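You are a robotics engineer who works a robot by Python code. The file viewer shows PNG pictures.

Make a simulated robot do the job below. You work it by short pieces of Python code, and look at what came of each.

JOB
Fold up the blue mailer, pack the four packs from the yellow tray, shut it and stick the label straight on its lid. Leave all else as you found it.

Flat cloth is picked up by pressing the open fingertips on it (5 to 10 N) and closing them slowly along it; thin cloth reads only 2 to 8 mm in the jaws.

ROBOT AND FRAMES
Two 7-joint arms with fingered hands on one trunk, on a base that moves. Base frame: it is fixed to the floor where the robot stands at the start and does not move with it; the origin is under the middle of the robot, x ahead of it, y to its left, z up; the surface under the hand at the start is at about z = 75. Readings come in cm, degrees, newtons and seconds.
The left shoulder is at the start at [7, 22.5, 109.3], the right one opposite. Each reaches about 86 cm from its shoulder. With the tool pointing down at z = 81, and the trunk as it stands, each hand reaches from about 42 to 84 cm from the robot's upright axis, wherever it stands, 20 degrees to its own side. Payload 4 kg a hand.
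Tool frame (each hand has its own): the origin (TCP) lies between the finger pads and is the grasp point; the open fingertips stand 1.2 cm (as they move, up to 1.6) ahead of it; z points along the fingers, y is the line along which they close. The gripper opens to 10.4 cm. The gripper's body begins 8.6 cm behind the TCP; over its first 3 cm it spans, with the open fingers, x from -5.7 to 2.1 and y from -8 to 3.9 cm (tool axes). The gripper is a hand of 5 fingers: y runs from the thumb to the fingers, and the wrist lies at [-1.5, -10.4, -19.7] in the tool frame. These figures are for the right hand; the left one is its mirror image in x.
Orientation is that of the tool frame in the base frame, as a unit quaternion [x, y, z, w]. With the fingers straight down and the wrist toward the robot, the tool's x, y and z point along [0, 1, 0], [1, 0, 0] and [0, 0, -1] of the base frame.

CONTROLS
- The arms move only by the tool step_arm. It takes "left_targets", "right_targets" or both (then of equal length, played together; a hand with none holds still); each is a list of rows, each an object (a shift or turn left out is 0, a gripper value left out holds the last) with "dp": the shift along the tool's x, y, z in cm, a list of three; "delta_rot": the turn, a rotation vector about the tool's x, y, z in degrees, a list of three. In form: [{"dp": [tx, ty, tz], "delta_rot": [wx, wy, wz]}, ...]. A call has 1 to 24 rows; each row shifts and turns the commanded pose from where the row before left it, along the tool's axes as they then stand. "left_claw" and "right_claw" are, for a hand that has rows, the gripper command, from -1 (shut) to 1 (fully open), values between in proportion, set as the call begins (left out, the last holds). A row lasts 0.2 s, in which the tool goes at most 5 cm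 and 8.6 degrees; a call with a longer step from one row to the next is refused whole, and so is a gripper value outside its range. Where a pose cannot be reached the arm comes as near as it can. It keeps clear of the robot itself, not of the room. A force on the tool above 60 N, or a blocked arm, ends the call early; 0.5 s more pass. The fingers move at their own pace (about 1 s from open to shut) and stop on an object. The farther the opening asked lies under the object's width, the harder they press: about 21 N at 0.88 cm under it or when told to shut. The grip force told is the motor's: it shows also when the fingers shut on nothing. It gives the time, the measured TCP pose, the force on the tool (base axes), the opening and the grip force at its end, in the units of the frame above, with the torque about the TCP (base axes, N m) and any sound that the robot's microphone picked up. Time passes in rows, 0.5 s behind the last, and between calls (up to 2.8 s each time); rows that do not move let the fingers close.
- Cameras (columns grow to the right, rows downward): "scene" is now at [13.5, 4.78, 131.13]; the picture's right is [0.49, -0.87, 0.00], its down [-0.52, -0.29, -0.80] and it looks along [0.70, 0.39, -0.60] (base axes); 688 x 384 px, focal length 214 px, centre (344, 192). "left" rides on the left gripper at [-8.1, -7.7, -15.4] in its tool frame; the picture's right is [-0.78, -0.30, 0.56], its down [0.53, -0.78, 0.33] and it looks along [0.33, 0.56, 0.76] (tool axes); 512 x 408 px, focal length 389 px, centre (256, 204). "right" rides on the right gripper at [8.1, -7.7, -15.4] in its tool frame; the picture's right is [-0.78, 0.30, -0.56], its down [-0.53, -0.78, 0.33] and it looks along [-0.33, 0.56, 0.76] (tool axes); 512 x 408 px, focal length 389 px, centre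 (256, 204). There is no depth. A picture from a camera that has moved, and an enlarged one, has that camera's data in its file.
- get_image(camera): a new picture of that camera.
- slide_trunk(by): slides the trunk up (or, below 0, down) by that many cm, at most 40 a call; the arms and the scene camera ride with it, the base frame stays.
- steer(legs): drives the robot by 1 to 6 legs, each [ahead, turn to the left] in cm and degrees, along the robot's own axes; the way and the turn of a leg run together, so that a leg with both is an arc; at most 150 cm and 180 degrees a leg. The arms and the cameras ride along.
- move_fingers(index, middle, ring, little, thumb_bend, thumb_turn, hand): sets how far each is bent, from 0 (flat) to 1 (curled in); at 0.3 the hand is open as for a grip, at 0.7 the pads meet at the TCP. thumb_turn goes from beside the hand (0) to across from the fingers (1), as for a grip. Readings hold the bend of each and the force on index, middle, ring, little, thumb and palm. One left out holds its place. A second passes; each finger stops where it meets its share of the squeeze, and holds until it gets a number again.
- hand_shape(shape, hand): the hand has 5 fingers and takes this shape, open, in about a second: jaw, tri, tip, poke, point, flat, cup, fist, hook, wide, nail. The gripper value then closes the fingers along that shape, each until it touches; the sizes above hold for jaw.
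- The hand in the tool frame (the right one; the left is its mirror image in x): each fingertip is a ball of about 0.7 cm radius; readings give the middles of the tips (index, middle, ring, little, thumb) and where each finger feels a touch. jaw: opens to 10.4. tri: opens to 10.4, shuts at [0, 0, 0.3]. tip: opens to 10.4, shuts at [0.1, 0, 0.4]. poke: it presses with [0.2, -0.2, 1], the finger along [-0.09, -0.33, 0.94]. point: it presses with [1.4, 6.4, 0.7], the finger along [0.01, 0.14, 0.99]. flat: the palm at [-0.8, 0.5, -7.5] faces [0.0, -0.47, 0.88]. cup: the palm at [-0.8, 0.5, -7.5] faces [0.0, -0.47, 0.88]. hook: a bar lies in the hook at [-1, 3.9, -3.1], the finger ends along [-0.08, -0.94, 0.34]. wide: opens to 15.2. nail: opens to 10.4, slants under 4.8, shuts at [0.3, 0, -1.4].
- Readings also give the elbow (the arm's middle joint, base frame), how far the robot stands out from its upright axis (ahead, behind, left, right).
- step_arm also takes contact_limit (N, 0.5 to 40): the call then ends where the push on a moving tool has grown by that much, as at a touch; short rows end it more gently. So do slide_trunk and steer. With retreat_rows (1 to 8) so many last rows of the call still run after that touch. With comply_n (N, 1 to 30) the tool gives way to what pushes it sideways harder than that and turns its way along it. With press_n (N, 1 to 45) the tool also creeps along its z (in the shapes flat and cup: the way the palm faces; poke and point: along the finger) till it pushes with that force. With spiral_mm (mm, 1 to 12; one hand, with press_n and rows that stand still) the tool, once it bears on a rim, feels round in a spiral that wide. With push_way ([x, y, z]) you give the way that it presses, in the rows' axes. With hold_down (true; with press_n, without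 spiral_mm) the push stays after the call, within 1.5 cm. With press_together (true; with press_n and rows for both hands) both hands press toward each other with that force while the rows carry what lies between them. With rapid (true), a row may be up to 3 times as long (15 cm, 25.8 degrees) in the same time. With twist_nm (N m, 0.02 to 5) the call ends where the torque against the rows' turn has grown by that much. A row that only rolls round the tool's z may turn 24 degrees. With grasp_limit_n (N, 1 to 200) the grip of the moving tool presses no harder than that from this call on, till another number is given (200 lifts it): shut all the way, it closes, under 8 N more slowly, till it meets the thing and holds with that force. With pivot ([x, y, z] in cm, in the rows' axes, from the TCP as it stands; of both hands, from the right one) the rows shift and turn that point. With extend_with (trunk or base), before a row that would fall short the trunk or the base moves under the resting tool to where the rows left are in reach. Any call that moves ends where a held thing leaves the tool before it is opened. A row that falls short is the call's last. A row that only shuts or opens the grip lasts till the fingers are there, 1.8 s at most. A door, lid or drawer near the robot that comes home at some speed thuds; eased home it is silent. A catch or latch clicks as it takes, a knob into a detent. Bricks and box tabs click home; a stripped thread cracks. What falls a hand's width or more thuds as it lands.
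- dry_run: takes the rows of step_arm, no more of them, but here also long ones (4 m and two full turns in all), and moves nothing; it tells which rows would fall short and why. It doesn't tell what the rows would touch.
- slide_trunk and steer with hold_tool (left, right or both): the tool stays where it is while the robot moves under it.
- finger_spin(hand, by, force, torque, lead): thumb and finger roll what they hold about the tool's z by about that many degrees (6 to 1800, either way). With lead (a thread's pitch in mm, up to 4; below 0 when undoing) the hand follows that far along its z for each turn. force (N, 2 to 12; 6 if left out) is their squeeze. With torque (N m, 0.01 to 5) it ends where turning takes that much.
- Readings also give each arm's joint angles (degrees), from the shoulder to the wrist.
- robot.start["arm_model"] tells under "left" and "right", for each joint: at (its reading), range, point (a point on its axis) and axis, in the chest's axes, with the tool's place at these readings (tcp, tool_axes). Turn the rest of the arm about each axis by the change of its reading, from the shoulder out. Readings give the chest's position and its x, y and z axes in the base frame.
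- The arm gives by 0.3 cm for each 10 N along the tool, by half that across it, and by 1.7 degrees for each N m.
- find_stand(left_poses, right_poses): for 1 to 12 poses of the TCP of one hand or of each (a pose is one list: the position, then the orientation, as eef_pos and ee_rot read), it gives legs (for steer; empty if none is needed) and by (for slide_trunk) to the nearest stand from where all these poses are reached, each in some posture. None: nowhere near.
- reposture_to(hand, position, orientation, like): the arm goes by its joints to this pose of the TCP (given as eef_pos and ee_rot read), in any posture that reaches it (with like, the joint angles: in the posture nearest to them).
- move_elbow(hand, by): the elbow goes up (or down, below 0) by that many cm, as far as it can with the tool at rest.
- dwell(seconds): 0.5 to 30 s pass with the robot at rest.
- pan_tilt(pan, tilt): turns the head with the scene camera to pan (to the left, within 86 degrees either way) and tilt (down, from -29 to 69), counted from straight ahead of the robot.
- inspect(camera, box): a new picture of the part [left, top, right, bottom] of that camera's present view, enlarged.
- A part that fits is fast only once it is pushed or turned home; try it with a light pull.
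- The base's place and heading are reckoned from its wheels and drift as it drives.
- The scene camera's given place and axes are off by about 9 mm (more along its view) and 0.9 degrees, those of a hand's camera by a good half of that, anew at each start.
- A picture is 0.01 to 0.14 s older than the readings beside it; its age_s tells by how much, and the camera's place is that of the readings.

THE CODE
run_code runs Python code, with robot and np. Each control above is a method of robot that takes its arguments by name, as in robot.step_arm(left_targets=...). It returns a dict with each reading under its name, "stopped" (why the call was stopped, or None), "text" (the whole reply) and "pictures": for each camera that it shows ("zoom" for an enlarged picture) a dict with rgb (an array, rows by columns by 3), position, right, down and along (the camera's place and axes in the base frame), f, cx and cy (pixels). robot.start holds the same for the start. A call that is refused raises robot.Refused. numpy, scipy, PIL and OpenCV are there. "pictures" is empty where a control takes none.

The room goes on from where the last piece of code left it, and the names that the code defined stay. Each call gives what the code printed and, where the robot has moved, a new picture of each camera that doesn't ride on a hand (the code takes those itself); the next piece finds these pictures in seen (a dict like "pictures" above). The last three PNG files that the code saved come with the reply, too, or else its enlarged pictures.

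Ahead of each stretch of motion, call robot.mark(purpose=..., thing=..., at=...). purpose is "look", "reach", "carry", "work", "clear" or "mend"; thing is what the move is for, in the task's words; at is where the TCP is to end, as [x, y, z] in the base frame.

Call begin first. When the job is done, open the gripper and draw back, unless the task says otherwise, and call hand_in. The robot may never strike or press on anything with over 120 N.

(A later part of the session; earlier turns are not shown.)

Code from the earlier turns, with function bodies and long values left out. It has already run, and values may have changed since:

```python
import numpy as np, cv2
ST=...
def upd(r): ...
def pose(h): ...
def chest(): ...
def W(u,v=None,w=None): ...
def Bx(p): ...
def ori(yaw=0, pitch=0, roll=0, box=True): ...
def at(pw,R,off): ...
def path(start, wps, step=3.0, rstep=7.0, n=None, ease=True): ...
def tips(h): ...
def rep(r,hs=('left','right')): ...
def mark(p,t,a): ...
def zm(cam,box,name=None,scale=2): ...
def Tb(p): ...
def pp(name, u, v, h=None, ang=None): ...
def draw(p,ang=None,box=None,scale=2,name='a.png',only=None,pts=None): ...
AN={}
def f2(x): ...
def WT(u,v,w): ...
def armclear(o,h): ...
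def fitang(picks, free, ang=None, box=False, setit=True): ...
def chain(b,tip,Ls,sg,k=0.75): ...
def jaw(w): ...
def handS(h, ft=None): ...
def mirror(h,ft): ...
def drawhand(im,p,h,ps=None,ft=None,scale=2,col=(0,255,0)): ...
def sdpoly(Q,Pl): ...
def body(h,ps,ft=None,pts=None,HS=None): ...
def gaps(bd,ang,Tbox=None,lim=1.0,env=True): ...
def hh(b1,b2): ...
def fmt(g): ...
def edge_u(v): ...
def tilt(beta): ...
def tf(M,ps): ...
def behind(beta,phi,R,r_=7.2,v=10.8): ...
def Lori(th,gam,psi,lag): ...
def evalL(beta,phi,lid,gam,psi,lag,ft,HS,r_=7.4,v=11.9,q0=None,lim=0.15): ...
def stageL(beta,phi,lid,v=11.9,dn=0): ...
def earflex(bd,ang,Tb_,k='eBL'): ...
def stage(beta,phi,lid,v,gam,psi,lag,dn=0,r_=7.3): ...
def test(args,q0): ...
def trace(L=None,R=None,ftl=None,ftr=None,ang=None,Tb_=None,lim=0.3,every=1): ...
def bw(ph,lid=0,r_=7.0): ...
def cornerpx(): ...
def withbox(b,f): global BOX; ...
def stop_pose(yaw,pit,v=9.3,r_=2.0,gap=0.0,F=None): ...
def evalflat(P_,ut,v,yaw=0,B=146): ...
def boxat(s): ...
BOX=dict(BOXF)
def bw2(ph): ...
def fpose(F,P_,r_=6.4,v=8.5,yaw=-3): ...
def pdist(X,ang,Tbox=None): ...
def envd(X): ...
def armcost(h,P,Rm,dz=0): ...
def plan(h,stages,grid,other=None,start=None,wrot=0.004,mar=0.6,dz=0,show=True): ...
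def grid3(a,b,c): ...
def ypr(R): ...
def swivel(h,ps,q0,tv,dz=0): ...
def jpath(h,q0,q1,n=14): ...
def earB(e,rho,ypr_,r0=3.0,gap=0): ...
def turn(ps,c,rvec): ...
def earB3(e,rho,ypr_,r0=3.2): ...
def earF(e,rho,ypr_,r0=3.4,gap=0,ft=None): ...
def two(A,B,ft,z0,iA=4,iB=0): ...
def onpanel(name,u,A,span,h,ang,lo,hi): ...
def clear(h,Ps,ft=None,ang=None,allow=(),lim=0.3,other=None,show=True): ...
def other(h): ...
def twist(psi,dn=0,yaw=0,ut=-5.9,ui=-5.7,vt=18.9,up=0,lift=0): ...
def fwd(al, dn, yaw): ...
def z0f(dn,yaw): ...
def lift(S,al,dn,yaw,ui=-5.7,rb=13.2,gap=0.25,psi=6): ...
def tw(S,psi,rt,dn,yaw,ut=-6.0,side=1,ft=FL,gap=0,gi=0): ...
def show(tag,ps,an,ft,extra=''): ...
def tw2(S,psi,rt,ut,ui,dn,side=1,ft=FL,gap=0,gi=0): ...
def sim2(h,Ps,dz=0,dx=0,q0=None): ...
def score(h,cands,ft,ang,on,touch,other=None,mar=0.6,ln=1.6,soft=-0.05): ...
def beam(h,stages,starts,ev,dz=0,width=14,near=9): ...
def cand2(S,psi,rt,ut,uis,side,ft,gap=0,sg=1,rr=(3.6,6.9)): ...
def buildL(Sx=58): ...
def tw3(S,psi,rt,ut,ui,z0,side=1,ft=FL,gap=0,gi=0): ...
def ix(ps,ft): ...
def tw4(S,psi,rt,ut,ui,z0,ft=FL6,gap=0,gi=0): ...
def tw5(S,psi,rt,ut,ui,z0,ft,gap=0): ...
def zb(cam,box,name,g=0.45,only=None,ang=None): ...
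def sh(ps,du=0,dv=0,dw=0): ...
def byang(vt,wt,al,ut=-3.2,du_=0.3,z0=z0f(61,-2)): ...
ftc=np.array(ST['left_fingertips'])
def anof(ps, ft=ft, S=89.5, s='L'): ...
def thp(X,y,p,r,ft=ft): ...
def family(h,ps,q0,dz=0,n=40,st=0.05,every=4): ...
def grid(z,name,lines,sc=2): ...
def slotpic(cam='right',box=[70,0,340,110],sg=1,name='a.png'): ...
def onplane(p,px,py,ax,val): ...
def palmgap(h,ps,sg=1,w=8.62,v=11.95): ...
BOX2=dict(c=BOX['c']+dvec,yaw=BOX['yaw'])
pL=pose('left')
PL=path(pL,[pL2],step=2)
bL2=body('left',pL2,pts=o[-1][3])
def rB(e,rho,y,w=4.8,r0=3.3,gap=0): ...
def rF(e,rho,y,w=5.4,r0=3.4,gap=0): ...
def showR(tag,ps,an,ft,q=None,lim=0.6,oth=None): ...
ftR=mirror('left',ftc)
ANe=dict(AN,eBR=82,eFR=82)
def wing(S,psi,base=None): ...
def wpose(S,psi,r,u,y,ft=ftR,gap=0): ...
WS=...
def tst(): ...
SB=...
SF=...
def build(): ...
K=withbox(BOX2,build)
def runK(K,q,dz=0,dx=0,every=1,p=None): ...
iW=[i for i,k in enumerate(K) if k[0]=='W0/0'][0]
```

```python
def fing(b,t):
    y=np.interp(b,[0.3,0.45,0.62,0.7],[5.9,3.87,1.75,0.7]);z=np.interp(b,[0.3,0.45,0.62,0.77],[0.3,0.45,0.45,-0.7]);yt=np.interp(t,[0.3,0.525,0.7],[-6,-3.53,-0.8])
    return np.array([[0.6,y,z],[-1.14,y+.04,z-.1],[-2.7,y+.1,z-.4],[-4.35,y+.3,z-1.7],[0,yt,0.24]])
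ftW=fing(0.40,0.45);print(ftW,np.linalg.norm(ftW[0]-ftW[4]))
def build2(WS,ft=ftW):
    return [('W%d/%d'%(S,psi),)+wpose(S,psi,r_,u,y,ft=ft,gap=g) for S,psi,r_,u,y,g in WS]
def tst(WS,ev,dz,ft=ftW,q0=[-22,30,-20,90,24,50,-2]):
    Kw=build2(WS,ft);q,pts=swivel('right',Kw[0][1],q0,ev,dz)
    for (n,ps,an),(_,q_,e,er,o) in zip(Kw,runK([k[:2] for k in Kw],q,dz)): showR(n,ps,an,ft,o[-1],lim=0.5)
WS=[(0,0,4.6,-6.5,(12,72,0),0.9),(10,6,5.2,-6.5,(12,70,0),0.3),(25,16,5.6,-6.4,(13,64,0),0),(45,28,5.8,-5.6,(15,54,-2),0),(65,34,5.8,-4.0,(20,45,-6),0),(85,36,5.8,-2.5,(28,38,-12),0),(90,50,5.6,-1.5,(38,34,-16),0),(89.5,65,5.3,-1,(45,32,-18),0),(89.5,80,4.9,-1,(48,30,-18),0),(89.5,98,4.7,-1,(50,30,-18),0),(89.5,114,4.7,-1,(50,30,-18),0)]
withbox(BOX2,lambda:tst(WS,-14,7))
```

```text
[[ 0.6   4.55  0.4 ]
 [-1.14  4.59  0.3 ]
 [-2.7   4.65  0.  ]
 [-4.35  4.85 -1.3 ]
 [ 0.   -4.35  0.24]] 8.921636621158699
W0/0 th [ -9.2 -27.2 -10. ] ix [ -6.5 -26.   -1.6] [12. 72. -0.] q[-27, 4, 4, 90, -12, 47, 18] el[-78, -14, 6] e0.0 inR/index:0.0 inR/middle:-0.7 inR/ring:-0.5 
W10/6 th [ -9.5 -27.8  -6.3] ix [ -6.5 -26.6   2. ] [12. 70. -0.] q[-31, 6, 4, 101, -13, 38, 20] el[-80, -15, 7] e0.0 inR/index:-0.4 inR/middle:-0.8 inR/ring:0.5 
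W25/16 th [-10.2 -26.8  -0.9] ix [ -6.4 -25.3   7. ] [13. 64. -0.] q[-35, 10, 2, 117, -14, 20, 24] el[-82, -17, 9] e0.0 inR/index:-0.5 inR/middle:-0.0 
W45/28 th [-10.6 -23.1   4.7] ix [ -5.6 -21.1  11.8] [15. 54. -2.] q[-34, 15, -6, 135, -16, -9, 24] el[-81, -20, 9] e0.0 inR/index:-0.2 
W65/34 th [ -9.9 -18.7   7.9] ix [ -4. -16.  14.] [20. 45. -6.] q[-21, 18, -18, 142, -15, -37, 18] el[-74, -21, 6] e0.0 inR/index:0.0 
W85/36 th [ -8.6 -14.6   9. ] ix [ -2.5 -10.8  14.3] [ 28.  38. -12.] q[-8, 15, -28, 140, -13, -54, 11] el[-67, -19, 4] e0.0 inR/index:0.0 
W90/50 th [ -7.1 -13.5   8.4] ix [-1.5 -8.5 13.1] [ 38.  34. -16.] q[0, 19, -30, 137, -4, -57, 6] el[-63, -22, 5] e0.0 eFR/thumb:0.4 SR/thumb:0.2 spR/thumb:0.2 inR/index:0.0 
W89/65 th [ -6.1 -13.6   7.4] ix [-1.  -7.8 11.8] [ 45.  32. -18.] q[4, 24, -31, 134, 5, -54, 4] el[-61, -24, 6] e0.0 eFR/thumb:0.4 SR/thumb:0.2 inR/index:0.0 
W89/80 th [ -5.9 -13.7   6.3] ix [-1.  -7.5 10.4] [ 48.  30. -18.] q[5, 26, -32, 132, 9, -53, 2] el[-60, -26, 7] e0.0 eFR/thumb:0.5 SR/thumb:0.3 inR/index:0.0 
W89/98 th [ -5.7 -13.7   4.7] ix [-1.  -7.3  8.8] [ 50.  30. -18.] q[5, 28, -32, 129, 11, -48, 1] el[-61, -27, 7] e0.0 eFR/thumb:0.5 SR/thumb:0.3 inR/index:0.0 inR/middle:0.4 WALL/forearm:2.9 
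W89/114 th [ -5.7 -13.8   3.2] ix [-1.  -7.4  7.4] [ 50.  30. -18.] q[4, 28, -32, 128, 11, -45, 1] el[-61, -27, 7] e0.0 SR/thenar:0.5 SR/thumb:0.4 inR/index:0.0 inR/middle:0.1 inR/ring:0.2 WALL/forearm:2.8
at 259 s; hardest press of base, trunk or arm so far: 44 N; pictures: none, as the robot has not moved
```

```python
def withch(dx,dz,f):
    o=ST['chest position'];c,Rc=chest();ST['chest position']=list(c+Rc[:,0]*dx+[0,0,dz])
    try: return f()
    finally: ST['chest position']=o
for dx,dz in((-10,0),(-10,7)):
    print('== dx',dx,'dz',dz)
    o=sim2('left',PL,dx=dx,dz=dz);print('left',o[-1][0].round(0),Tb(o[-1][3][3]).round(0));armclear(o,'left')
    withch(dx,dz,lambda:withbox(BOX2,lambda:tst(WS,-14,0)))
    def ears():
        q,pts=swivel('right',K[0][1],[38,10,-8,73,70,-70,-11],-20,0)
        for n,q,e,er,_ in runK(K[:iW],q,0)[::2]: print('  ',n,q.round(0).astype(int).tolist(),e.round(0).astype(int).tolist(),'%.1f'%er if er>0.2 else '')
    withch(dx,dz,ears)
```

```text
== dx -10 dz 0
left [ 63.  26. -49.  48. 106. -93. -70.] [-46.  46.  17.]
    left clear {'wall': 55.7, 'table': 12.3, 'stand': 6.0, 'card': 13.0}
W0/0 th [ -9.2 -27.2 -10. ] ix [ -6.5 -26.   -1.6] [12. 72. -0.] q[-15, 4, 5, 96, -22, 31, 28] el[-81, -14, -3] e0.0 inR/index:0.0 inR/middle:-0.7 inR/ring:-0.5 
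W10/6 th [ -9.5 -27.8  -6.3] ix [ -6.5 -26.6   2. ] [12. 70. -0.] q[-17, 8, 3, 105, -22, 21, 32] el[-82, -16, -3] e0.0 inR/index:-0.4 inR/middle:-0.8 inR/ring:0.5 
W25/16 th [-10.2 -26.8  -0.9] ix [ -6.4 -25.3   7. ] [13. 64. -0.] q[-17, 17, -3, 119, -22, 0, 38] el[-82, -21, -2] e0.0 inR/index:-0.5 inR/middle:-0.0 
W45/28 th [-10.6 -23.1   4.7] ix [ -5.6 -21.1  11.8] [15. 54. -2.] q[-6, 28, -15, 132, -14, -31, 37] el[-76, -27, 0] e0.0 inR/index:-0.2 WALL/forearm:2.4 
W65/34 th [ -9.9 -18.7   7.9] ix [ -4. -16.  14.] [20. 45. -6.] q[12, 28, -25, 134, -5, -55, 30] el[-67, -27, 1] e0.0 inR/index:0.0 WALL/forearm:2.9 
W85/36 th [ -8.6 -14.6   9. ] ix [ -2.5 -10.8  14.3] [ 28.  38. -12.] q[24, 23, -33, 129, 0, -66, 23] el[-61, -24, 2] e0.0 inR/index:0.0 
W90/50 th [ -7.1 -13.5   8.4] ix [-1.5 -8.5 13.1] [ 38.  34. -16.] q[30, 26, -36, 124, 10, -63, 17] el[-58, -25, 4] e0.0 eFR/thumb:0.4 SR/thumb:0.2 spR/thumb:0.2 inR/index:0.0 
W89/65 th [ -6.1 -13.6   7.4] ix [-1.  -7.8 11.8] [ 45.  32. -18.] q[32, 29, -37, 121, 18, -58, 12] el[-58, -27, 5] e0.0 eFR/thumb:0.4 SR/thumb:0.2 inR/index:0.0 WALL/forearm:2.7 
W89/80 th [ -5.9 -13.7   6.3] ix [-1.  -7.5 10.4] [ 48.  30. -18.] q[33, 30, -39, 119, 23, -56, 9] el[-58, -27, 6] e0.0 eFR/thumb:0.5 SR/thumb:0.3 inR/index:0.0 WALL/forearm:1.9 
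W89/98 th [ -5.7 -13.7   4.7] ix [-1.  -7.3  8.8] [ 50.  30. -18.] q[32, 31, -39, 117, 24, -52, 7] el[-58, -28, 6] e0.0 eFR/thumb:0.5 SR/thumb:0.3 inR/index:0.0 inR/middle:0.4 WALL/forearm:1.4 
W89/114 th [ -5.7 -13.8   3.2] ix [-1.  -7.4  7.4] [ 50.  30. -18.] q[30, 31, -40, 116, 23, -50, 7] el[-59, -28, 5] e0.0 SR/thenar:0.5 SR/thumb:0.4 inR/index:0.0 inR/middle:0.1 inR/ring:0.2 WALL/forearm:1.3 
   B-5 [72, 10, -21, 7, 94, -66, -36] [-43, -17, 21] 
   B50 [170, -23, -15, 2, 101, -115, -172] [-71, 2, 59] 105.5
   B105 [170, -23, -31, 2, 85, -100, -172] [-71, 2, 59] 94.3
   B145 [170, -23, -21, 2, 94, -108, -172] [-71, 2, 59] 95.1
   Bback130 [170, -23, -31, 2, 84, -108, -172] [-71, 2, 59] 91.6
   Bback80 [170, -23, -22, 2, 94, -107, -172] [-71, 2, 59] 97.4
   out2 [170, -23, -28, 2, 88, -101, -172] [-71, 2, 59] 94.4
   F20 [170, -23, -32, 2, 83, -108, -172] [-71, 2, 59] 89.7
   F80 [170, -23, -24, 2, 91, -107, -172] [-71, 2, 59] 92.8
   F130 [170, -23, -31, 2, 85, -105, -172] [-71, 2, 59] 89.0
   F162 [170, -23, -26, 2, 90, -102, -172] [-71, 2, 59] 90.6
   Fback105 [170, -23, -31, 2, 85, -110, -172] [-71, 2, 59] 88.0
   to1 [170, -23, -31, 2, 85, -110, -172] [-71, 2, 59] 93.8
== dx -10 dz 7
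left [ 60.  22. -50.  38. 105. -90. -80.] [-46.  44.  22.]
    left clear {'wall': 55.7, 'table': 13.2, 'stand': 7.5, 'card': 13.0}
W0/0 th [ -9.2 -27.2 -10. ] ix [ -6.5 -26.   -1.6] [12. 72. -0.] q[-11, 4, 4, 79, -16, 43, 20] el[-79, -14, 3] e0.0 inR/index:0.0 inR/middle:-0.7 inR/ring:-0.5 
W10/6 th [ -9.5 -27.8  -6.3] ix [ -6.5 -26.6   2. ] [12. 70. -0.] q[-14, 6, 3, 90, -16, 33, 23] el[-81, -15, 4] e0.0 inR/index:-0.4 inR/middle:-0.8 inR/ring:0.5 
W25/16 th [-10.2 -26.8  -0.9] ix [ -6.4 -25.3   7. ] [13. 64. -0.] q[-17, 12, -1, 107, -17, 13, 29] el[-82, -18, 5] e0.0 inR/index:-0.5 inR/middle:-0.0 
W45/28 th [-10.6 -23.1   4.7] ix [ -5.6 -21.1  11.8] [15. 54. -2.] q[-13, 19, -11, 122, -16, -17, 30] el[-80, -22, 5] e0.0 inR/index:-0.2 
W65/34 th [ -9.9 -18.7   7.9] ix [ -4. -16.  14.] [20. 45. -6.] q[0, 22, -22, 127, -10, -40, 25] el[-73, -23, 5] e0.0 inR/index:0.0 
W85/36 th [ -8.6 -14.6   9. ] ix [ -2.5 -10.8  14.3] [ 28.  38. -12.] q[12, 20, -30, 124, -6, -53, 19] el[-67, -22, 6] e0.0 inR/index:0.0 
W90/50 th [ -7.1 -13.5   8.4] ix [-1.5 -8.5 13.1] [ 38.  34. -16.] q[19, 23, -34, 119, 4, -52, 14] el[-63, -24, 8] e0.0 eFR/thumb:0.4 SR/thumb:0.2 spR/thumb:0.2 inR/index:0.0 
W89/65 th [ -6.1 -13.6   7.4] ix [-1.  -7.8 11.8] [ 45.  32. -18.] q[23, 27, -37, 116, 12, -48, 9] el[-62, -26, 9] e0.0 eFR/thumb:0.4 SR/thumb:0.2 inR/index:0.0 
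W89/80 th [ -5.9 -13.7   6.3] ix [-1.  -7.5 10.4] [ 48.  30. -18.] q[25, 29, -39, 114, 17, -46, 7] el[-61, -27, 10] e0.0 eFR/thumb:0.5 SR/thumb:0.3 inR/index:0.0 WALL/forearm:2.6 
W89/98 th [ -5.7 -13.7   4.7] ix [-1.  -7.3  8.8] [ 50.  30. -18.] q[24, 30, -40, 111, 19, -42, 5] el[-61, -27, 10] e0.0 eFR/thumb:0.5 SR/thumb:0.3 inR/index:0.0 inR/middle:0.4 WALL/forearm:2.0 
W89/114 th [ -5.7 -13.8   3.2] ix [-1.  -7.4  7.4] [ 50.  30. -18.] q[23, 30, -40, 110, 19, -39, 5] el[-62, -27, 10] e0.0 SR/thenar:0.5 SR/thumb:0.4 inR/index:0.0 inR/middle:0.1 inR/ring:0.2 WALL/forearm:2.1 
   B-5 [66, 9, -2, 5, 78, -63, -43] [-45, -17, 24] 1.7
   B50 [170, 41, 12, 2, 92, -82, -172] [-73, -34, 61] 135.1
   B105 [170, 49, 21, 2, 102, -84, -172] [-73, -37, 58] 141.8
   B145 [170, 5, -16, 2, 67, -29, -172] [-71, -14, 69] 134.0
   Bback130 [170, 73, 0, 2, 85, -115, -172] [-76, -43, 46] 144.4
   Bback80 [170, -1, 55, 2, 140, -29, -172] [-70, -12, 69] 139.6
   out2 [-66, 147, 85, 2, 164, -115, -172] [-49, -28, 48] 83.7
   F20 [-66, 147, 87, 2, 164, -115, -172] [-49, -28, 48] 83.0
   F80 [-66, 147, 87, 2, 164, -115, -172] [-49, -28, 48] 82.6
   F130 [-66, 147, 86, 2, 164, -115, -172] [-49, -28, 48] 84.0
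   F162 [-66, 147, 85, 2, 164, -115, -172] [-49, -28, 48] 84.5
   Fback105 [-66, 147, 86, 2, 164, -115, -172] [-49, -28, 48] 83.5
   to1 [-66, 147, 87, 2, 164, -115, -172] [-49, -28, 48] 81.3
at 259 s; hardest press of base, trunk or arm so far: 44 N; pictures: none, as the robot has not moved
```

```python
def tstq(WS,ev,dz=0,ft=ftW,q0=[-22,30,-20,90,24,50,-2]):
    Kw=build2(WS,ft);q,pts=swivel('right',Kw[0][1],q0,ev,dz)
    for n,q_,e,er,o in runK([k[:2] for k in Kw],q,dz): print('  ',n,q_.round(0).astype(int).tolist(),e.round(0).astype(int).tolist(),'%.1f'%er if er>0.2 else '')
for dx,dz in((0,14),(-5,7)):
    print('== dx',dx,'dz',dz)
    o=sim2('left',PL,dx=dx,dz=dz);print('left',o[-1][0].round(0),Tb(o[-1][3][3]).round(0));armclear(o,'left')
    withch(dx,dz,lambda:withbox(BOX2,lambda:tstq(WS,-14,0)))
    def ears():
        q,pts=swivel('right',K[0][1],[38,10,-8,73,70,-70,-11],-21,0)
        for n,q,e,er,_ in runK(K[:iW],q,0)[::2]: print('  ',n,q.round(0).astype(int).tolist(),e.round(0).astype(int).tolist(),'%.1f'%er if er>0.2 else '')
    withch(dx,dz,ears)
```

```text
== dx 0 dz 14
left [ 41.  35. -50.  68. 106. -79. -74.] [-45.  50.  23.]
    left clear {'wall': 55.7, 'table': 13.2, 'stand': 7.4, 'card': 13.0}
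   W0/0 [-19, 4, 3, 69, -11, 60, 14] [-74, -14, 11] 
   W10/6 [-25, 5, 3, 83, -11, 50, 16] [-77, -15, 12] 
   W25/16 [-32, 7, 2, 102, -13, 32, 20] [-80, -16, 14] 
   W45/28 [-34, 10, -5, 122, -16, 4, 21] [-81, -17, 15] 
   W65/34 [-27, 13, -16, 131, -17, -21, 18] [-78, -19, 14] 
   W85/36 [-16, 13, -25, 131, -17, -38, 11] [-72, -18, 12] 
   W90/50 [-7, 19, -30, 128, -8, -41, 8] [-67, -22, 12] 
   W89/65 [-2, 25, -32, 125, -1, -40, 5] [-64, -25, 13] 
   W89/80 [0, 28, -34, 123, 4, -39, 4] [-63, -26, 13] 
   W89/98 [1, 29, -35, 120, 5, -35, 3] [-63, -27, 14] 
   W89/114 [0, 29, -35, 118, 5, -32, 3] [-63, -27, 14] 
   B-5 [37, 16, -15, 46, 91, -61, -30] [-44, -21, 19] 
   B50 [19, 22, -14, 77, 84, -50, -7] [-53, -24, 15] 
   B105 [8, 15, -14, 92, 52, -37, 27] [-58, -20, 12] 
   B145 [8, 8, -14, 91, 41, -36, 33] [-58, -16, 11] 
   Bback130 [8, 11, -14, 91, 45, -37, 32] [-58, -18, 11] 
   Bback80 [12, 21, -17, 87, 70, -39, 13] [-57, -24, 13] 
   out2 [-39, 9, 1, 124, 37, -21, 18] [-84, -17, 16] 
   F20 [-33, -2, -1, 123, 28, -29, 17] [-81, -10, 14] 
   F80 [-23, -6, -3, 121, 22, -40, 18] [-76, -8, 12] 
   F130 [-22, -8, -7, 120, 20, -45, 18] [-75, -7, 12] 
   F162 [-19, -5, -8, 119, 24, -48, 17] [-74, -8, 12] 
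   Fback105 [-22, -8, -5, 120, 20, -41, 18] [-75, -7, 12] 
   to1 [-30, 15, -8, 117, 34, -10, 8] [-79, -20, 15] 
== dx -5 dz 7
left [ 51.  31. -49.  61. 106. -86. -70.] [-46.  49.  19.]
    left clear {'wall': 55.7, 'table': 13.0, 'stand': 6.5, 'card': 13.0}
   W0/0 [-19, 4, 4, 85, -15, 45, 19] [-78, -14, 4] 
   W10/6 [-22, 6, 4, 96, -15, 35, 22] [-80, -15, 5] 
   W25/16 [-26, 11, 0, 113, -16, 16, 27] [-82, -18, 6] 
   W45/28 [-23, 18, -9, 129, -16, -14, 27] [-80, -21, 6] 
   W65/34 [-10, 20, -20, 135, -13, -40, 22] [-73, -23, 5] 
   W85/36 [3, 18, -29, 133, -9, -55, 16] [-66, -21, 5] 
   W90/50 [10, 22, -32, 128, 0, -55, 11] [-63, -23, 6] 
   W89/65 [14, 26, -33, 125, 9, -51, 7] [-61, -25, 7] 
   W89/80 [15, 28, -35, 123, 13, -50, 5] [-60, -27, 8] 
   W89/98 [15, 30, -36, 121, 15, -45, 4] [-61, -27, 8] 
   W89/114 [14, 30, -36, 119, 14, -43, 3] [-61, -27, 8] 
   B-5 [50, 17, -20, 38, 93, -62, -26] [-44, -21, 17] 
   B50 [31, 25, -21, 74, 85, -50, 3] [-53, -25, 11] 
   B105 [21, 21, -22, 91, 50, -40, 42] [-57, -23, 8] 
   B145 [21, 15, -22, 91, 38, -40, 50] [-57, -20, 7] 
   Bback130 [21, 17, -22, 91, 42, -40, 48] [-57, -21, 7] 
   Bback80 [25, 27, -25, 86, 69, -40, 26] [-56, -26, 10] 
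   out2 [-28, 17, -2, 132, 18, -35, 46] [-83, -21, 7] 
   F20 [-21, 8, -7, 130, 10, -43, 45] [-80, -16, 5] 
   F80 [-9, 7, -11, 125, 11, -51, 44] [-73, -15, 4] 
   F130 [-6, 5, -16, 123, 12, -56, 44] [-71, -14, 3] 
   F162 [-4, 7, -17, 122, 18, -57, 42] [-70, -16, 3] 
   Fback105 [-7, 6, -14, 124, 10, -53, 44] [-72, -15, 3] 
   to1 [-20, 20, -10, 125, 13, -25, 36] [-79, -23, 6]
at 259 s; hardest press of base, trunk or arm so far: 44 N; pictures: none, as the robot has not moved
```

```python
SHIFT=15.5
dvec=(WT(0,1,0)-WT(0,0,0))*SHIFT
BOX2=dict(c=BOX['c']+dvec,yaw=BOX['yaw']);pL2=(pL[0]+dvec,pL[1])
SF=[(-6,6,(-6,14,48),5.4),(20,6,(-6,13,48),5.4),(50,5.8,(-6,12,47),5.4),(80,5.4,(-5,11,46),5.4),(105,5.1,(-4,10,46),5.4),(130,5,(-3,8,46),5.4),(145,5,(-2,7,46),3.4),(162,5,(-2,6,46),2.3)]
def build():
    K=[('pre',at(W(6,-22.5,7),ori(30,8,40),jaw(4.8)[4]),AN,4.8),('pre2',at(W(10.2,-21.8,3.8),ori(20,10,52),jaw(4.8)[4]),AN,4.8)]
    K+=[('B%d'%e,rB(e,rho,y,w,gap=0.8 if e<0 else 0),dict(AN,eBR=e),w) for e,rho,y,w in SB]
    K+=[('Bback%d'%e,rB(e,rho,y,w),dict(AN,eBR=e),w) for e,rho,y,w in SB[3:6][::-1]]
    a=dict(AN,eBR=82)
    K+=[('o0',at(W(2.2,-17.5,3.9),ori(2,8,54),jaw(5.4)[4]),a,5.4),('out',at(W(-2,-22.8,3.9),ori(0,12,50),jaw(5.4)[0]),a,5.4),('out2',at(W(-10.4,-22.3,3.6),ori(-5,14,48),jaw(5.4)[0]),a,5.4)]
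    K+=[('F%d'%e,rF(e,rho,y,w,gap=0.6 if e<0 else 0),dict(a,eFR=e),w) for e,rho,y,w in SF]
    K+=[('Fback%d'%e,rF(e,rho,y,w),dict(a,eFR=e),w) for e,rho,y,w in SF[3:6][::-1]]
    return K
def tst():
    global K
    K=build();p=(pose('right')[0]+[0,0,12],pose('right')[1])
    for (n,ps,an,w),(_,q_,e,er,o) in zip(K,runK([k[:2] for k in K],ST['right_joint angles'],12,p=p)): showR(n,ps,an,jaw(w),o[-1],lim=0.5)
withbox(BOX2,tst)
```

```text
pre th [  6.  -22.5   7. ] ix [ 11.  -19.    8.2] [30.  8. 40.] q[31, 6, 13, 73, 55, -90, -24] el[-46, -16, 14] e0.0  
pre2 th [ 10.2 -21.8   3.8] ix [ 15.8 -19.3   5.3] [20. 10. 52.] q[36, 5, 20, 53, 60, -80, -30] el[-44, -16, 16] e0.0  
B-5 th [ 10.8 -18.2   3.1] ix [ 16.3 -15.7   4.6] [20. 10. 52.] q[36, 2, 18, 52, 58, -77, -30] el[-44, -14, 16] e0.0 eBR/thumb:0.0 
B20 th [  7.4 -18.3   3.5] ix [ 13.1 -16.2   4.9] [16.  9. 53.] q[27, 0, 19, 68, 57, -78, -22] el[-48, -13, 13] e0.0 eBR/thumb:-0.0 
B50 th [  4.8 -16.7   3.8] ix [ 10.7 -15.2   5. ] [10.  7. 55.] q[20, -4, 20, 80, 54, -76, -14] el[-52, -10, 11] e0.0 eBR/thumb:0.0 
B80 th [  3.5 -14.1   4. ] ix [  9.7 -13.7   5. ] [-0.  5. 56.] q[13, -11, 19, 91, 46, -70, -6] el[-55, -6, 10] e0.0 eBR/thumb:0.0 
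B105 th [  3.5 -11.9   4. ] ix [  9.7 -12.3   4.8] [-8.  3. 57.] q[10, -17, 19, 95, 38, -64, 0] el[-57, -3, 10] e0.0 B/index:0.2 eBR/index:0.2 eBR/thumb:0.0 
B130 th [ 4.3 -9.8  3.9] ix [ 10.5 -10.6   4.6] [-11.   2.  58.] q[10, -21, 18, 94, 35, -60, 2] el[-57, -1, 11] e0.0 eBR/thumb:0.0 
B145 th [ 5.1 -8.7  3.8] ix [ 9.7 -9.3  4.4] [-12.   2.  58.] q[9, -22, 17, 94, 33, -59, 2] el[-58, 0, 11] e0.0 B/index:0.2 B/middle:0.2 B/ring:0.2 eBR/index:0.2 eBR/thumb:0.0 
B162 th [ 6.3 -7.9  3.7] ix [10.  -8.2  4.2] [-12.   2.  58.] q[10, -23, 17, 92, 32, -57, 2] el[-57, 0, 12] e0.0 B/index:0.2 B/little:0.1 eBR/index:0.2 eBR/little:0.1 eBR/thumb:0.0 dR/index:0.3 dR/palm:0.3 TABLE/little:0.5 
Bback130 th [ 4.3 -9.8  3.9] ix [ 10.5 -10.6   4.6] [-11.   2.  58.] q[10, -21, 18, 94, 35, -60, 2] el[-57, -1, 11] e0.0 eBR/thumb:0.0 
Bback105 th [  3.5 -11.9   4. ] ix [  9.7 -12.3   4.8] [-8.  3. 57.] q[10, -17, 18, 95, 38, -64, 0] el[-57, -3, 10] e0.0 B/index:0.2 eBR/index:0.2 eBR/thumb:0.0 
Bback80 th [  3.5 -14.1   4. ] ix [  9.7 -13.7   5. ] [-0.  5. 56.] q[13, -11, 19, 91, 46, -70, -5] el[-55, -6, 10] e0.0 eBR/thumb:0.0 
o0 th [  2.2 -17.5   3.9] ix [  8.9 -16.8   5.3] [ 2.  8. 54.] q[12, -7, 21, 92, 51, -72, -10] el[-56, -8, 10] e0.0  
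out th [ -8.6 -23.3   2.1] ix [ -2.  -22.8   3.9] [-0. 12. 50.] q[-7, -7, 27, 110, 60, -74, -17] el[-67, -9, 8] e0.0  
out2 th [-17.  -22.2   1.6] ix [-10.4 -22.3   3.6] [-5. 14. 48.] q[-23, -16, 29, 123, 63, -70, -25] el[-76, -3, 11] e0.0  
F-6 th [-17.3 -18.    1.1] ix [-10.7 -18.2   3.2] [-6. 14. 48.] q[-26, -23, 24, 125, 57, -66, -27] el[-77, 0, 13] e0.0 eFR/index:0.2 eFR/middle:-0.0 
F20 th [-14.  -18.1   1.7] ix [ -7.4 -18.3   3.6] [-6. 13. 48.] q[-20, -21, 24, 122, 53, -67, -22] el[-74, -1, 11] e0.0 eFR/index:0.1 eFR/middle:0.3 
F50 th [-11.4 -16.5   2.2] ix [ -4.8 -16.7   4. ] [-6. 12. 47.] q[-16, -22, 21, 121, 46, -67, -18] el[-71, 0, 11] e0.0 eFR/index:0.1 
F80 th [-10.2 -14.    2.5] ix [ -3.6 -14.1   4.2] [-5. 11. 46.] q[-14, -23, 17, 120, 40, -66, -15] el[-70, 1, 11] e0.0 eFR/index:0.1 
F105 th [-10.3 -11.9   2.6] ix [ -3.6 -11.8   4.2] [-4. 10. 46.] q[-15, -23, 12, 120, 37, -64, -12] el[-71, 1, 11] e0.0 eFR/index:0.1 
F130 th [-11.1  -9.9   2.8] ix [-4.4 -9.8  4.1] [-3.  8. 46.] q[-16, -23, 9, 121, 33, -64, -9] el[-71, 1, 11] e0.0 eFR/index:0.1 
F145 th [-9.9 -9.1  3. ] ix [-5.2 -8.7  3.9] [-2.  7. 46.] q[-15, -23, 7, 120, 32, -65, -7] el[-71, 1, 11] e0.0 F/thumb:0.5 eFR/index:0.1 
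F162 th [-10.1  -8.2   3. ] ix [-6.4 -7.8  3.8] [-2.  6. 46.] q[-17, -23, 5, 120, 30, -64, -6] el[-71, 1, 11] e0.0 eFR/index:0.1 eFR/middle:0.3 
Fback130 th [-11.1  -9.9   2.8] ix [-4.4 -9.8  4.1] [-3.  8. 46.] q[-17, -21, 7, 121, 33, -63, -7] el[-71, 0, 11] e0.0 eFR/index:0.1 
Fback105 th [-10.3 -11.9   2.6] ix [ -3.6 -11.8   4.2] [-4. 10. 46.] q[-16, -19, 10, 120, 37, -62, -9] el[-71, -1, 11] e0.0 eFR/index:0.1 
Fback80 th [-10.2 -14.    2.5] ix [ -3.6 -14.1   4.2] [-5. 11. 46.] q[-16, -17, 12, 120, 40, -62, -9] el[-72, -3, 10] e0.0 eFR/index:0.1
at 259 s; hardest press of base, trunk or arm so far: 44 N; pictures: none, as the robot has not moved
```

```python
mark('clear','right hand out of the mailer',pose('right')[0]+[0,0,12])
r=upd(robot.slide_trunk(by=12,hold_tool='left'));rep(r)
print(ST['chest position'],Bx(tips('left')).round(2),Bx(tips('right')).round(2))
zb('scene',[250,120,430,250],'a.png');zb('right',[0,0,512,408],'b.png')
```

```text
clock: 260.4 | left_touch: [[-0.49, -1.13, -0.9], [0.87, -1.27, -1.13], -, -, [-0.67, -2.21, -0.01]] | hardest press of base, trunk or arm so far: 44 N | stops so far: 1 | stopped: the held thing left the tool; the commanded pose is now the measured one | STOP: the held thing left the tool; the commanded pose is now the measured one
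  left box [-2.31 10.48  2.22] F [-0.6 -0.5  1.8] M [0.1, 0.06, -0.04] w 0.73 ff [6.4, 1.4, 0.2, 0.1, 7.6, 0.0] elb [18.05, 48.55, 88.08] q [52.7, 24.7, -53.9, 82.7, 99.4, -74.3, -45.1]
  right box [-0.25 -2.87  2.04] F [ 0.1 -0.3 -0.2] M [0.01, 0.03, -0.01] w 4.53 ff [0.0, 0.1, 0.0, 0.0, 0.0, 0.0] elb [13.77, -15.3, 77.06] q [24.4, 10.8, -8.2, 110.8, 40.2, -100.3, -27.0]
[-10.69, 10.96, 105.58] [[-2.6  11.29  2.99]
 [-1.18 11.32  2.7 ]
 [ 0.42 11.67  2.61]
 [ 2.15  8.48  2.95]
 [-3.19 13.13  1.82]] [[ 0.97 -0.24  1.65]
 [ 2.35 -1.11  1.63]
 [ 3.78 -2.1   2.03]
 [ 5.13 -2.58  3.32]
 [-1.9  -5.35  1.68]]
at 260 s; hardest press of base, trunk or arm so far: 44 N; pictures: scene, a.png, b.png
```

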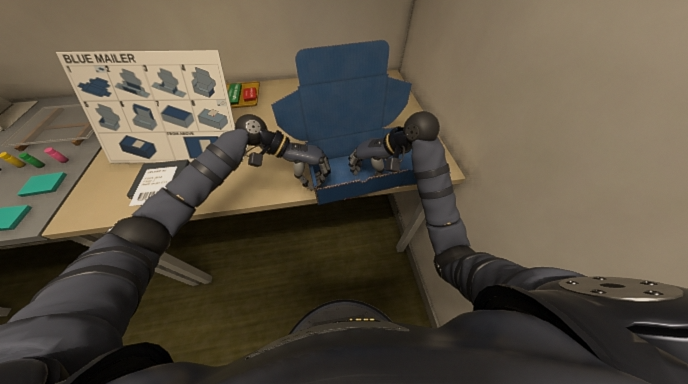

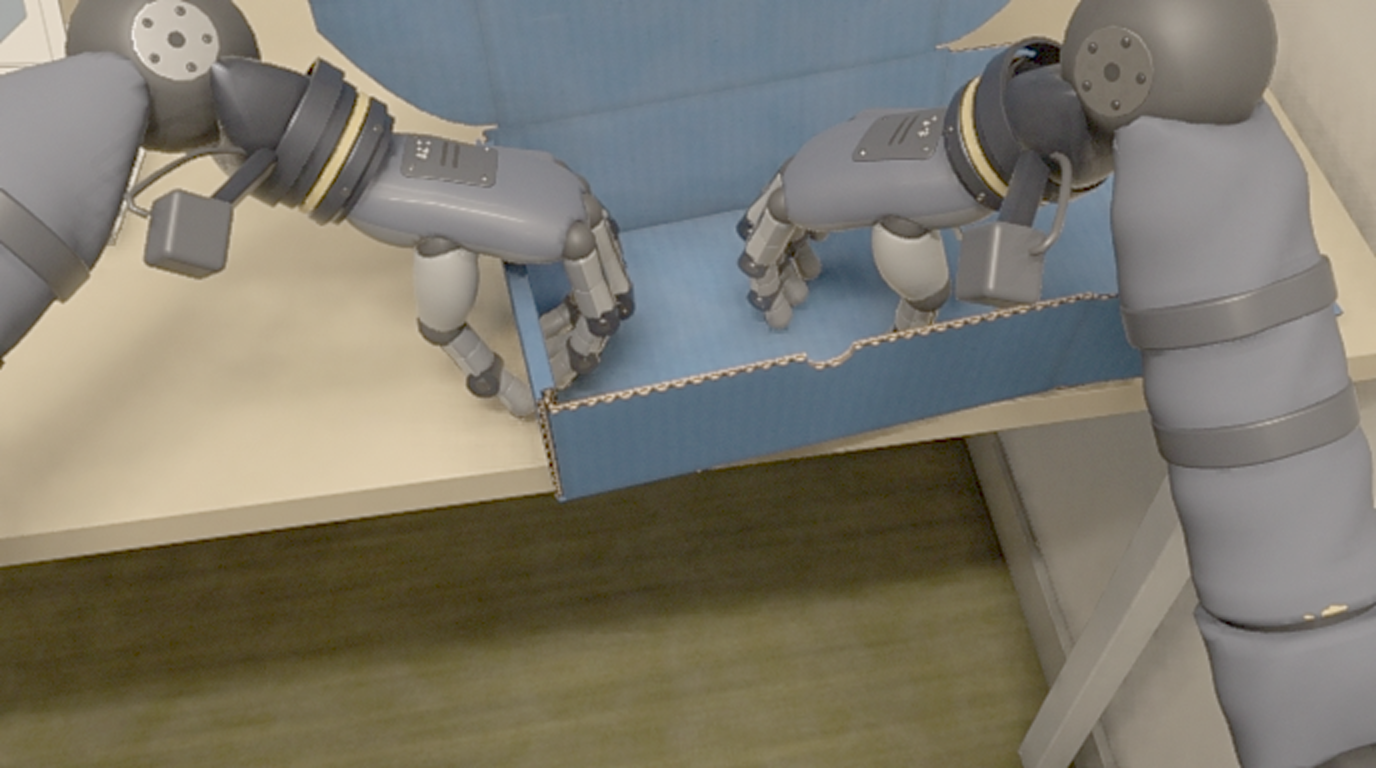

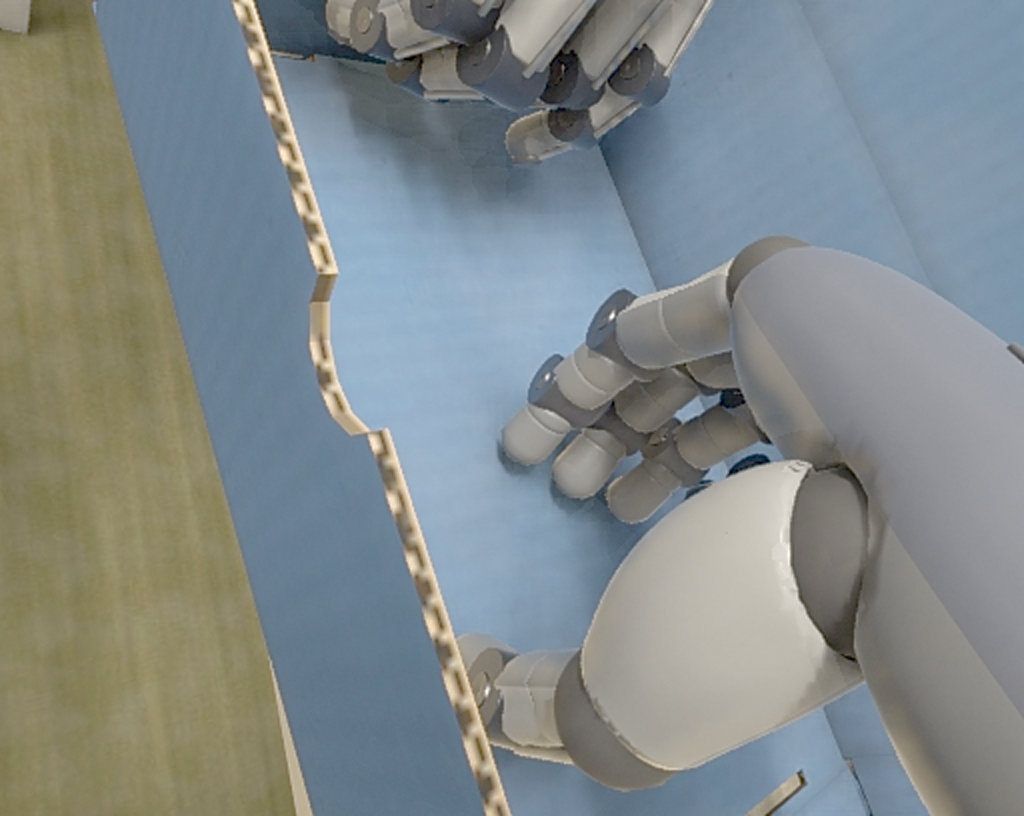

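```python
print(ST['left_bend'],ST['left_fingertips'],ypr(pose('left')[1]))
zs=zb('scene',[290,135,430,215],'a.png');zr=zb('right',[0,0,512,408],'b.png');zl=zb('left',[0,0,512,408],'c.png')
```

```text
[0.77, 0.77, 0.77, 0.6, 0.5, 0.96] [[-0.48, -0.61, -0.85], [0.97, -0.65, -0.91], [2.54, -0.95, -1.28], [4.2, 2.3, -1.23], [-0.81, -2.7, -0.05]] [-88.  14. -14.]
at 260 s; hardest press of base, trunk or arm so far: 44 N; pictures: a.png, b.png, c.png
```

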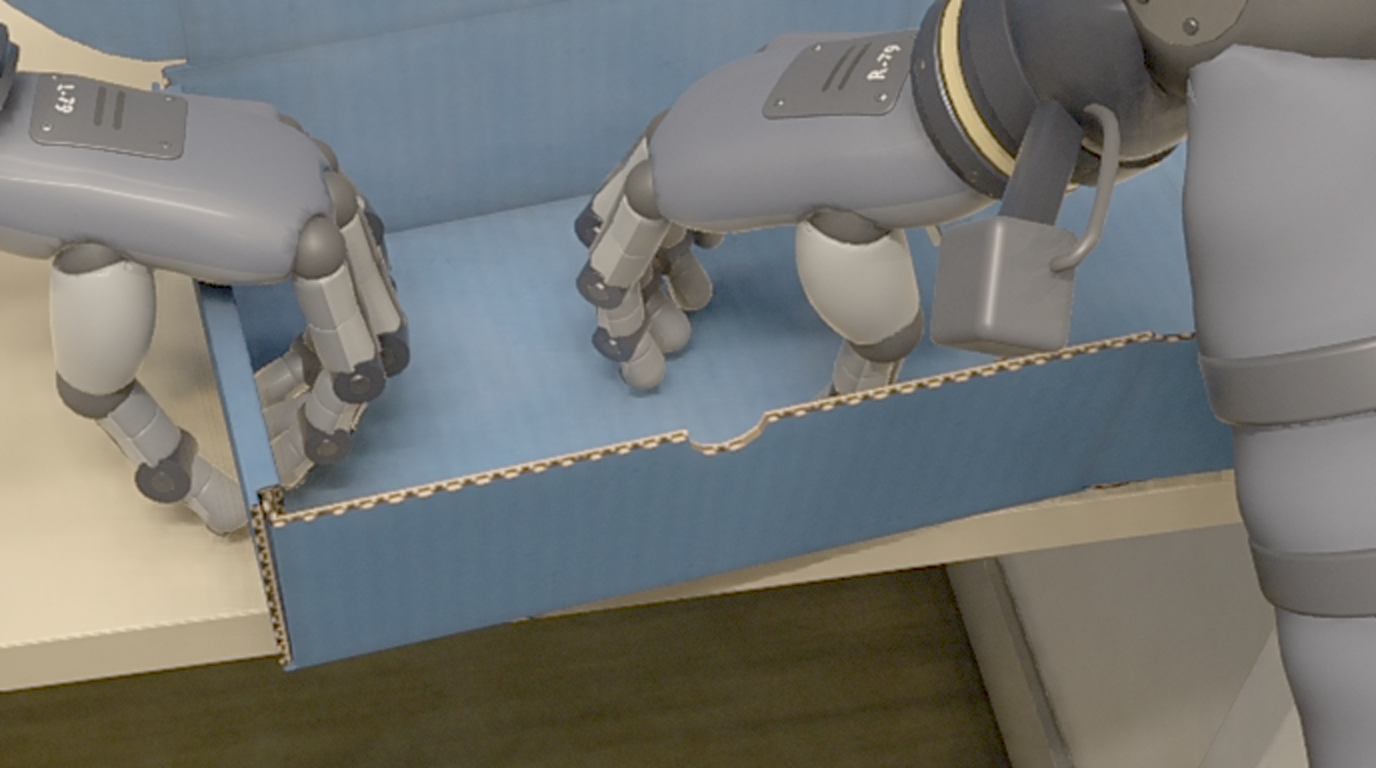

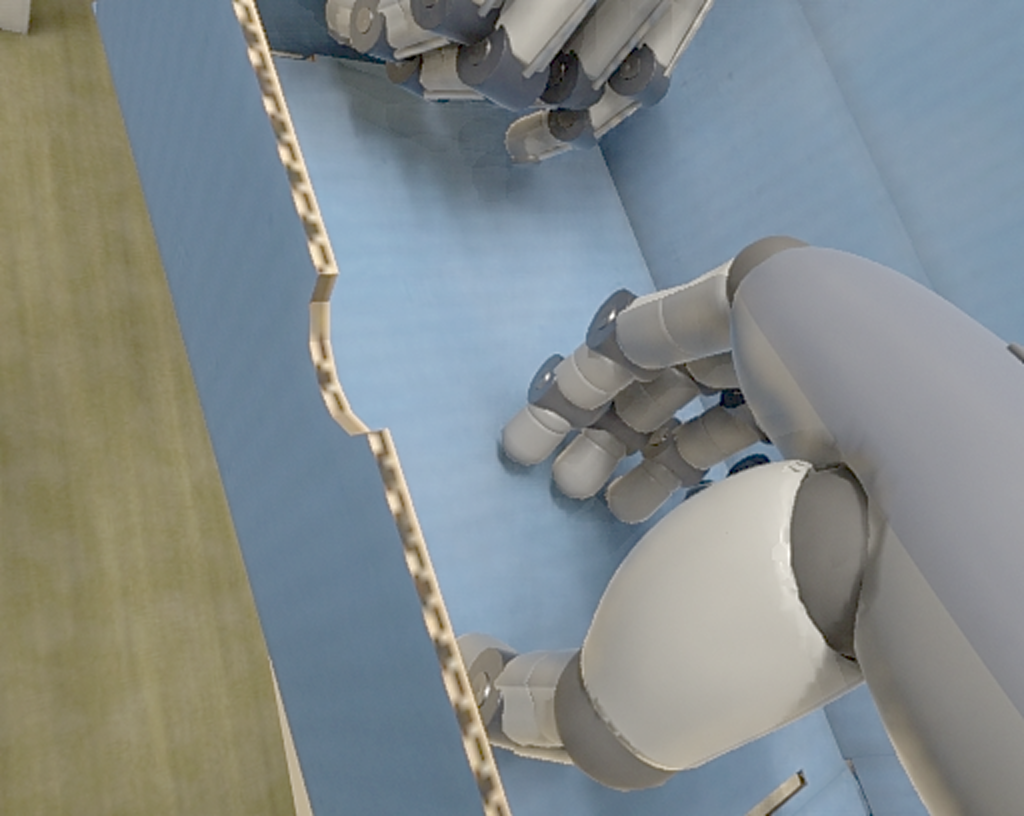

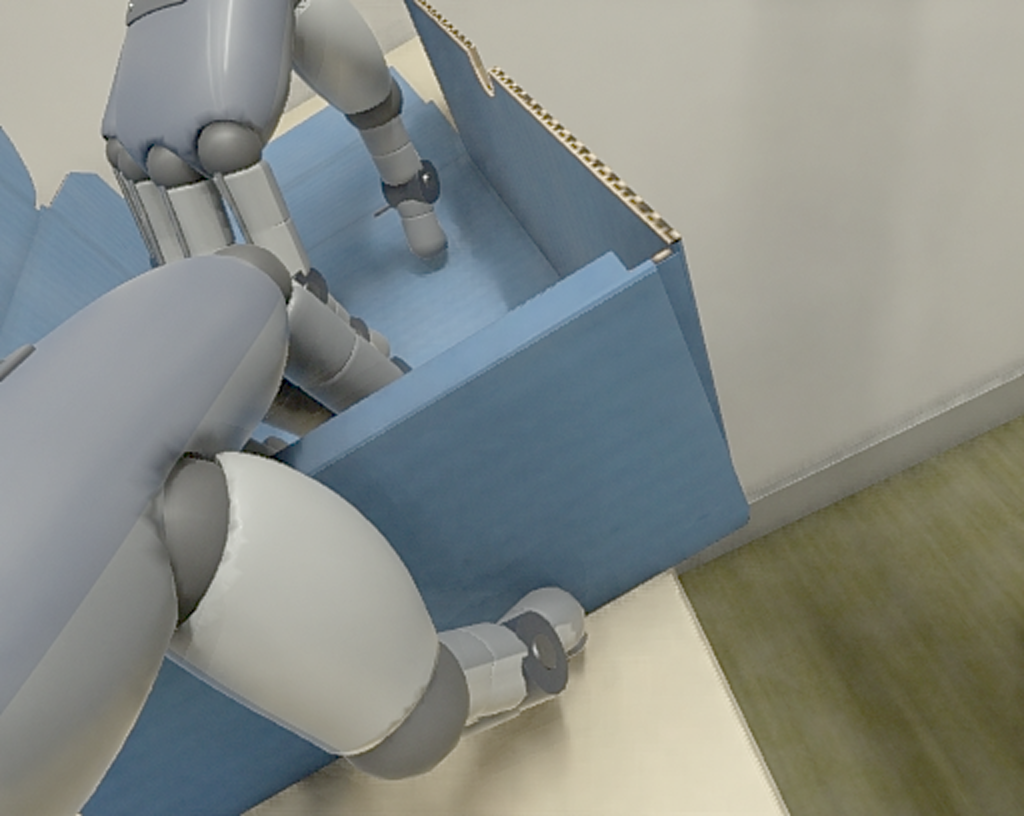

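```python
BOXold=dict(BOX)
picks=[(zs,286,668,'SL',-8.25,12.55,0),(zs,273,520,'F',-16.23,12.34),(zs,686,434,'F',-16.23,1.1),(zs,768,414,'F',-16.23,-1.1),(zs,1150,335,'F',-16.23,-12.34),(zs,1090,487,'F',-8.2,-12.34,0),
(zr,327,272,'F',-16.23,1.1),(zr,378,432,'F',-16.23,-1.1),(zr,802,773,'base',6,-11.95),(zr,850,760,'base',8.2,-12.4),(zl,748,519,'SL',-8.25,12.55,0),(zl,676,240,'F',-16.23,12.34),(zl,494,68,'F',-16.23,1.1),(zs,167,67,'B',16.35,12.34)]
fitang(picks,['F','B'],box=True);print(BOX,Tb(BOX['c']),BOX['yaw']-5.6,edge_u(-26),edge_u(13))
print(Bx(tips('left')).round(2),Bx(tips('right')).round(2),ypr(pose('left')[1]),palmgap('left',pose('left')))
draw(zm('scene',[260,40,460,220]),name='a.png');
```

```text
{'F': np.float64(84.9), 'B': np.float64(85.9)} shift [2.   0.37 8.51] res cm [ 0.06 -0.04  0.02  0.    0.11  0.02  0.02  0.13  0.18  0.12 -0.2   0.29  0.15  0.25  0.1   0.11 -0.   -0.08 -0.24 -0.19 -0.05  0.07  0.    0.15 -0.01  0.14
  0.07 -0.02]
{'c': array([43.16,  5.43, 74.89]), 'yaw': np.float64(11.312149623274173)} [-17.98  -0.07   0.  ] 5.712149623274174 -9.557718109260387 -5.658307630394475
[[-2.94 11.58  2.99]
 [-1.53 11.39  2.7 ]
 [ 0.1  11.51  2.61]
 [ 1.34  8.09  2.95]
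 [-3.25 13.48  1.82]] [[-1.12 -0.35  1.65]
 [ 0.12 -1.42  1.63]
 [ 1.39 -2.61  2.03]
 [ 2.66 -3.28  3.32]
 [-4.71 -4.99  1.68]] [-96.  14. -14.] ['u-1.5 y0.2 gap 0.9', 'u0.6 y-0.0 gap 0.5', 'u3.0 y-0.3 gap 0.1']
at 260 s; hardest press of base, trunk or arm so far: 44 N; pictures: a.png
```

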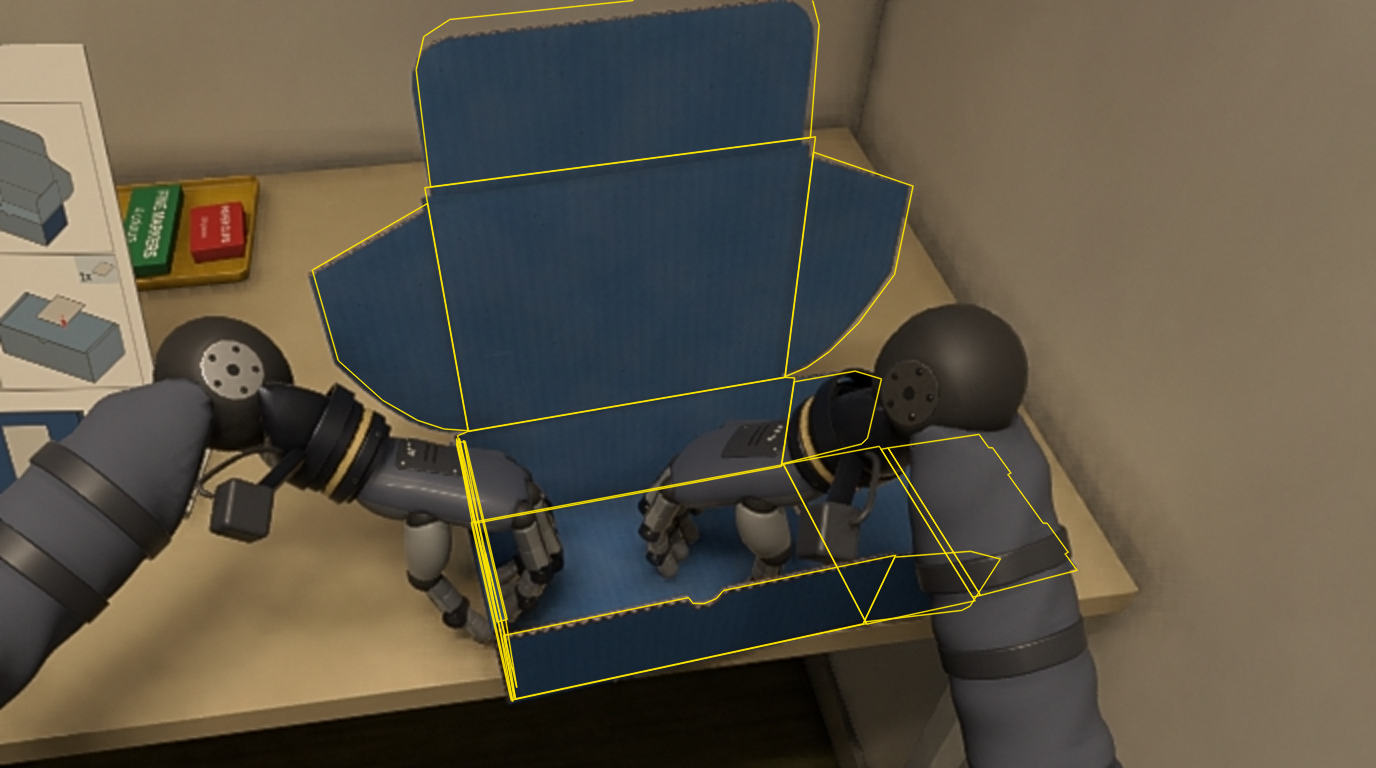

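```python
pr=pose('right');ok=True
for dz in (0,2,4,6,8,10.6):
    g=gaps(body('right',(pr[0]+[0,0,dz],pr[1])),AN,lim=0.8);print(dz,fmt(g))
    if any(x[0] not in('base','TABLE') and x[2]<0.3 for x in g): ok=False
if ok:
    mark('mend','mailer: steady the left pinch',pose('left')[0])
    r=upd(robot.move_fingers(middle=0.765,ring=0.765,hand='left'));rep(r,['left'])
    mark('clear','right hand out of the mailer',pose('right')[0]+[0,0,10.6])
    r=upd(robot.slide_trunk(by=10.6,hold_tool='left'));rep(r)
    print(ST['chest position'],ST['left_bend'],Bx(tips('left')).round(2))
draw(zm('scene',[260,60,460,260]),name='a.png');
```

```text
0 base/middle:0.8 base/thumb:0.8
2 
4 
6 
8 
10.6 
clock: 261.4 | left_mean force: [0.07, 0.01, 2.29] | left_touch: [[-0.6, -1.09, -0.92], -, -, -, [-0.71, -2.21, 0.01]] | right_mean force: [0.02, 0.12, 0.03] | hardest press of base, trunk or arm so far: 44 N | stops so far: 1  
  left box [-2.93 10.78  2.25] F [-0.3 -0.1  2.9] M [0.14, -0.02, 0.01] w 0.72 ff [7.7, 0.0, 0.0, 0.0, 7.7, 0.1] elb [18.19, 48.39, 87.99] q [52.4, 24.6, -53.8, 82.3, 99.6, -74.3, -45.3]
clock: 263.7 | left_touch: [[-0.6, -1.09, -0.91], -, -, -, [-0.74, -2.17, 0.04]] | hardest press of base, trunk or arm so far: 44 N | stops so far: 1  
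  left box [-2.91 10.8   2.21] F [-0.8  0.6  4.6] M [0.17, 0.06, -0.03] w 0.72 ff [7.8, 0.0, 0.0, 0.1, 8.4, 0.1] elb [16.27, 46.23, 95.16] q [45.6, 21.0, -56.1, 70.7, 97.9, -69.8, -58.9]
  right box [-2.97 -2.7  12.59] F [-0.9 -0.2 -0.3] M [-0.01, 0.01, 0.01] w 4.53 ff [0.1, 0.0, 0.1, 0.0, 0.0, 0.0] elb [14.0, -15.41, 87.58] q [24.5, 10.7, -8.2, 110.7, 40.2, -100.6, -27.0]
[-10.93, 10.92, 116.28] [0.77, 0.76, 0.76, 0.6, 0.54, 0.96] [[-3.08 11.64  2.98]
 [-1.75 11.35  2.5 ]
 [-0.09 11.08  2.39]
 [ 1.22  8.18  2.92]
 [-3.41 13.54  1.8 ]]
at 264 s; hardest press of base, trunk or arm so far: 44 N; pictures: scene, a.png
```

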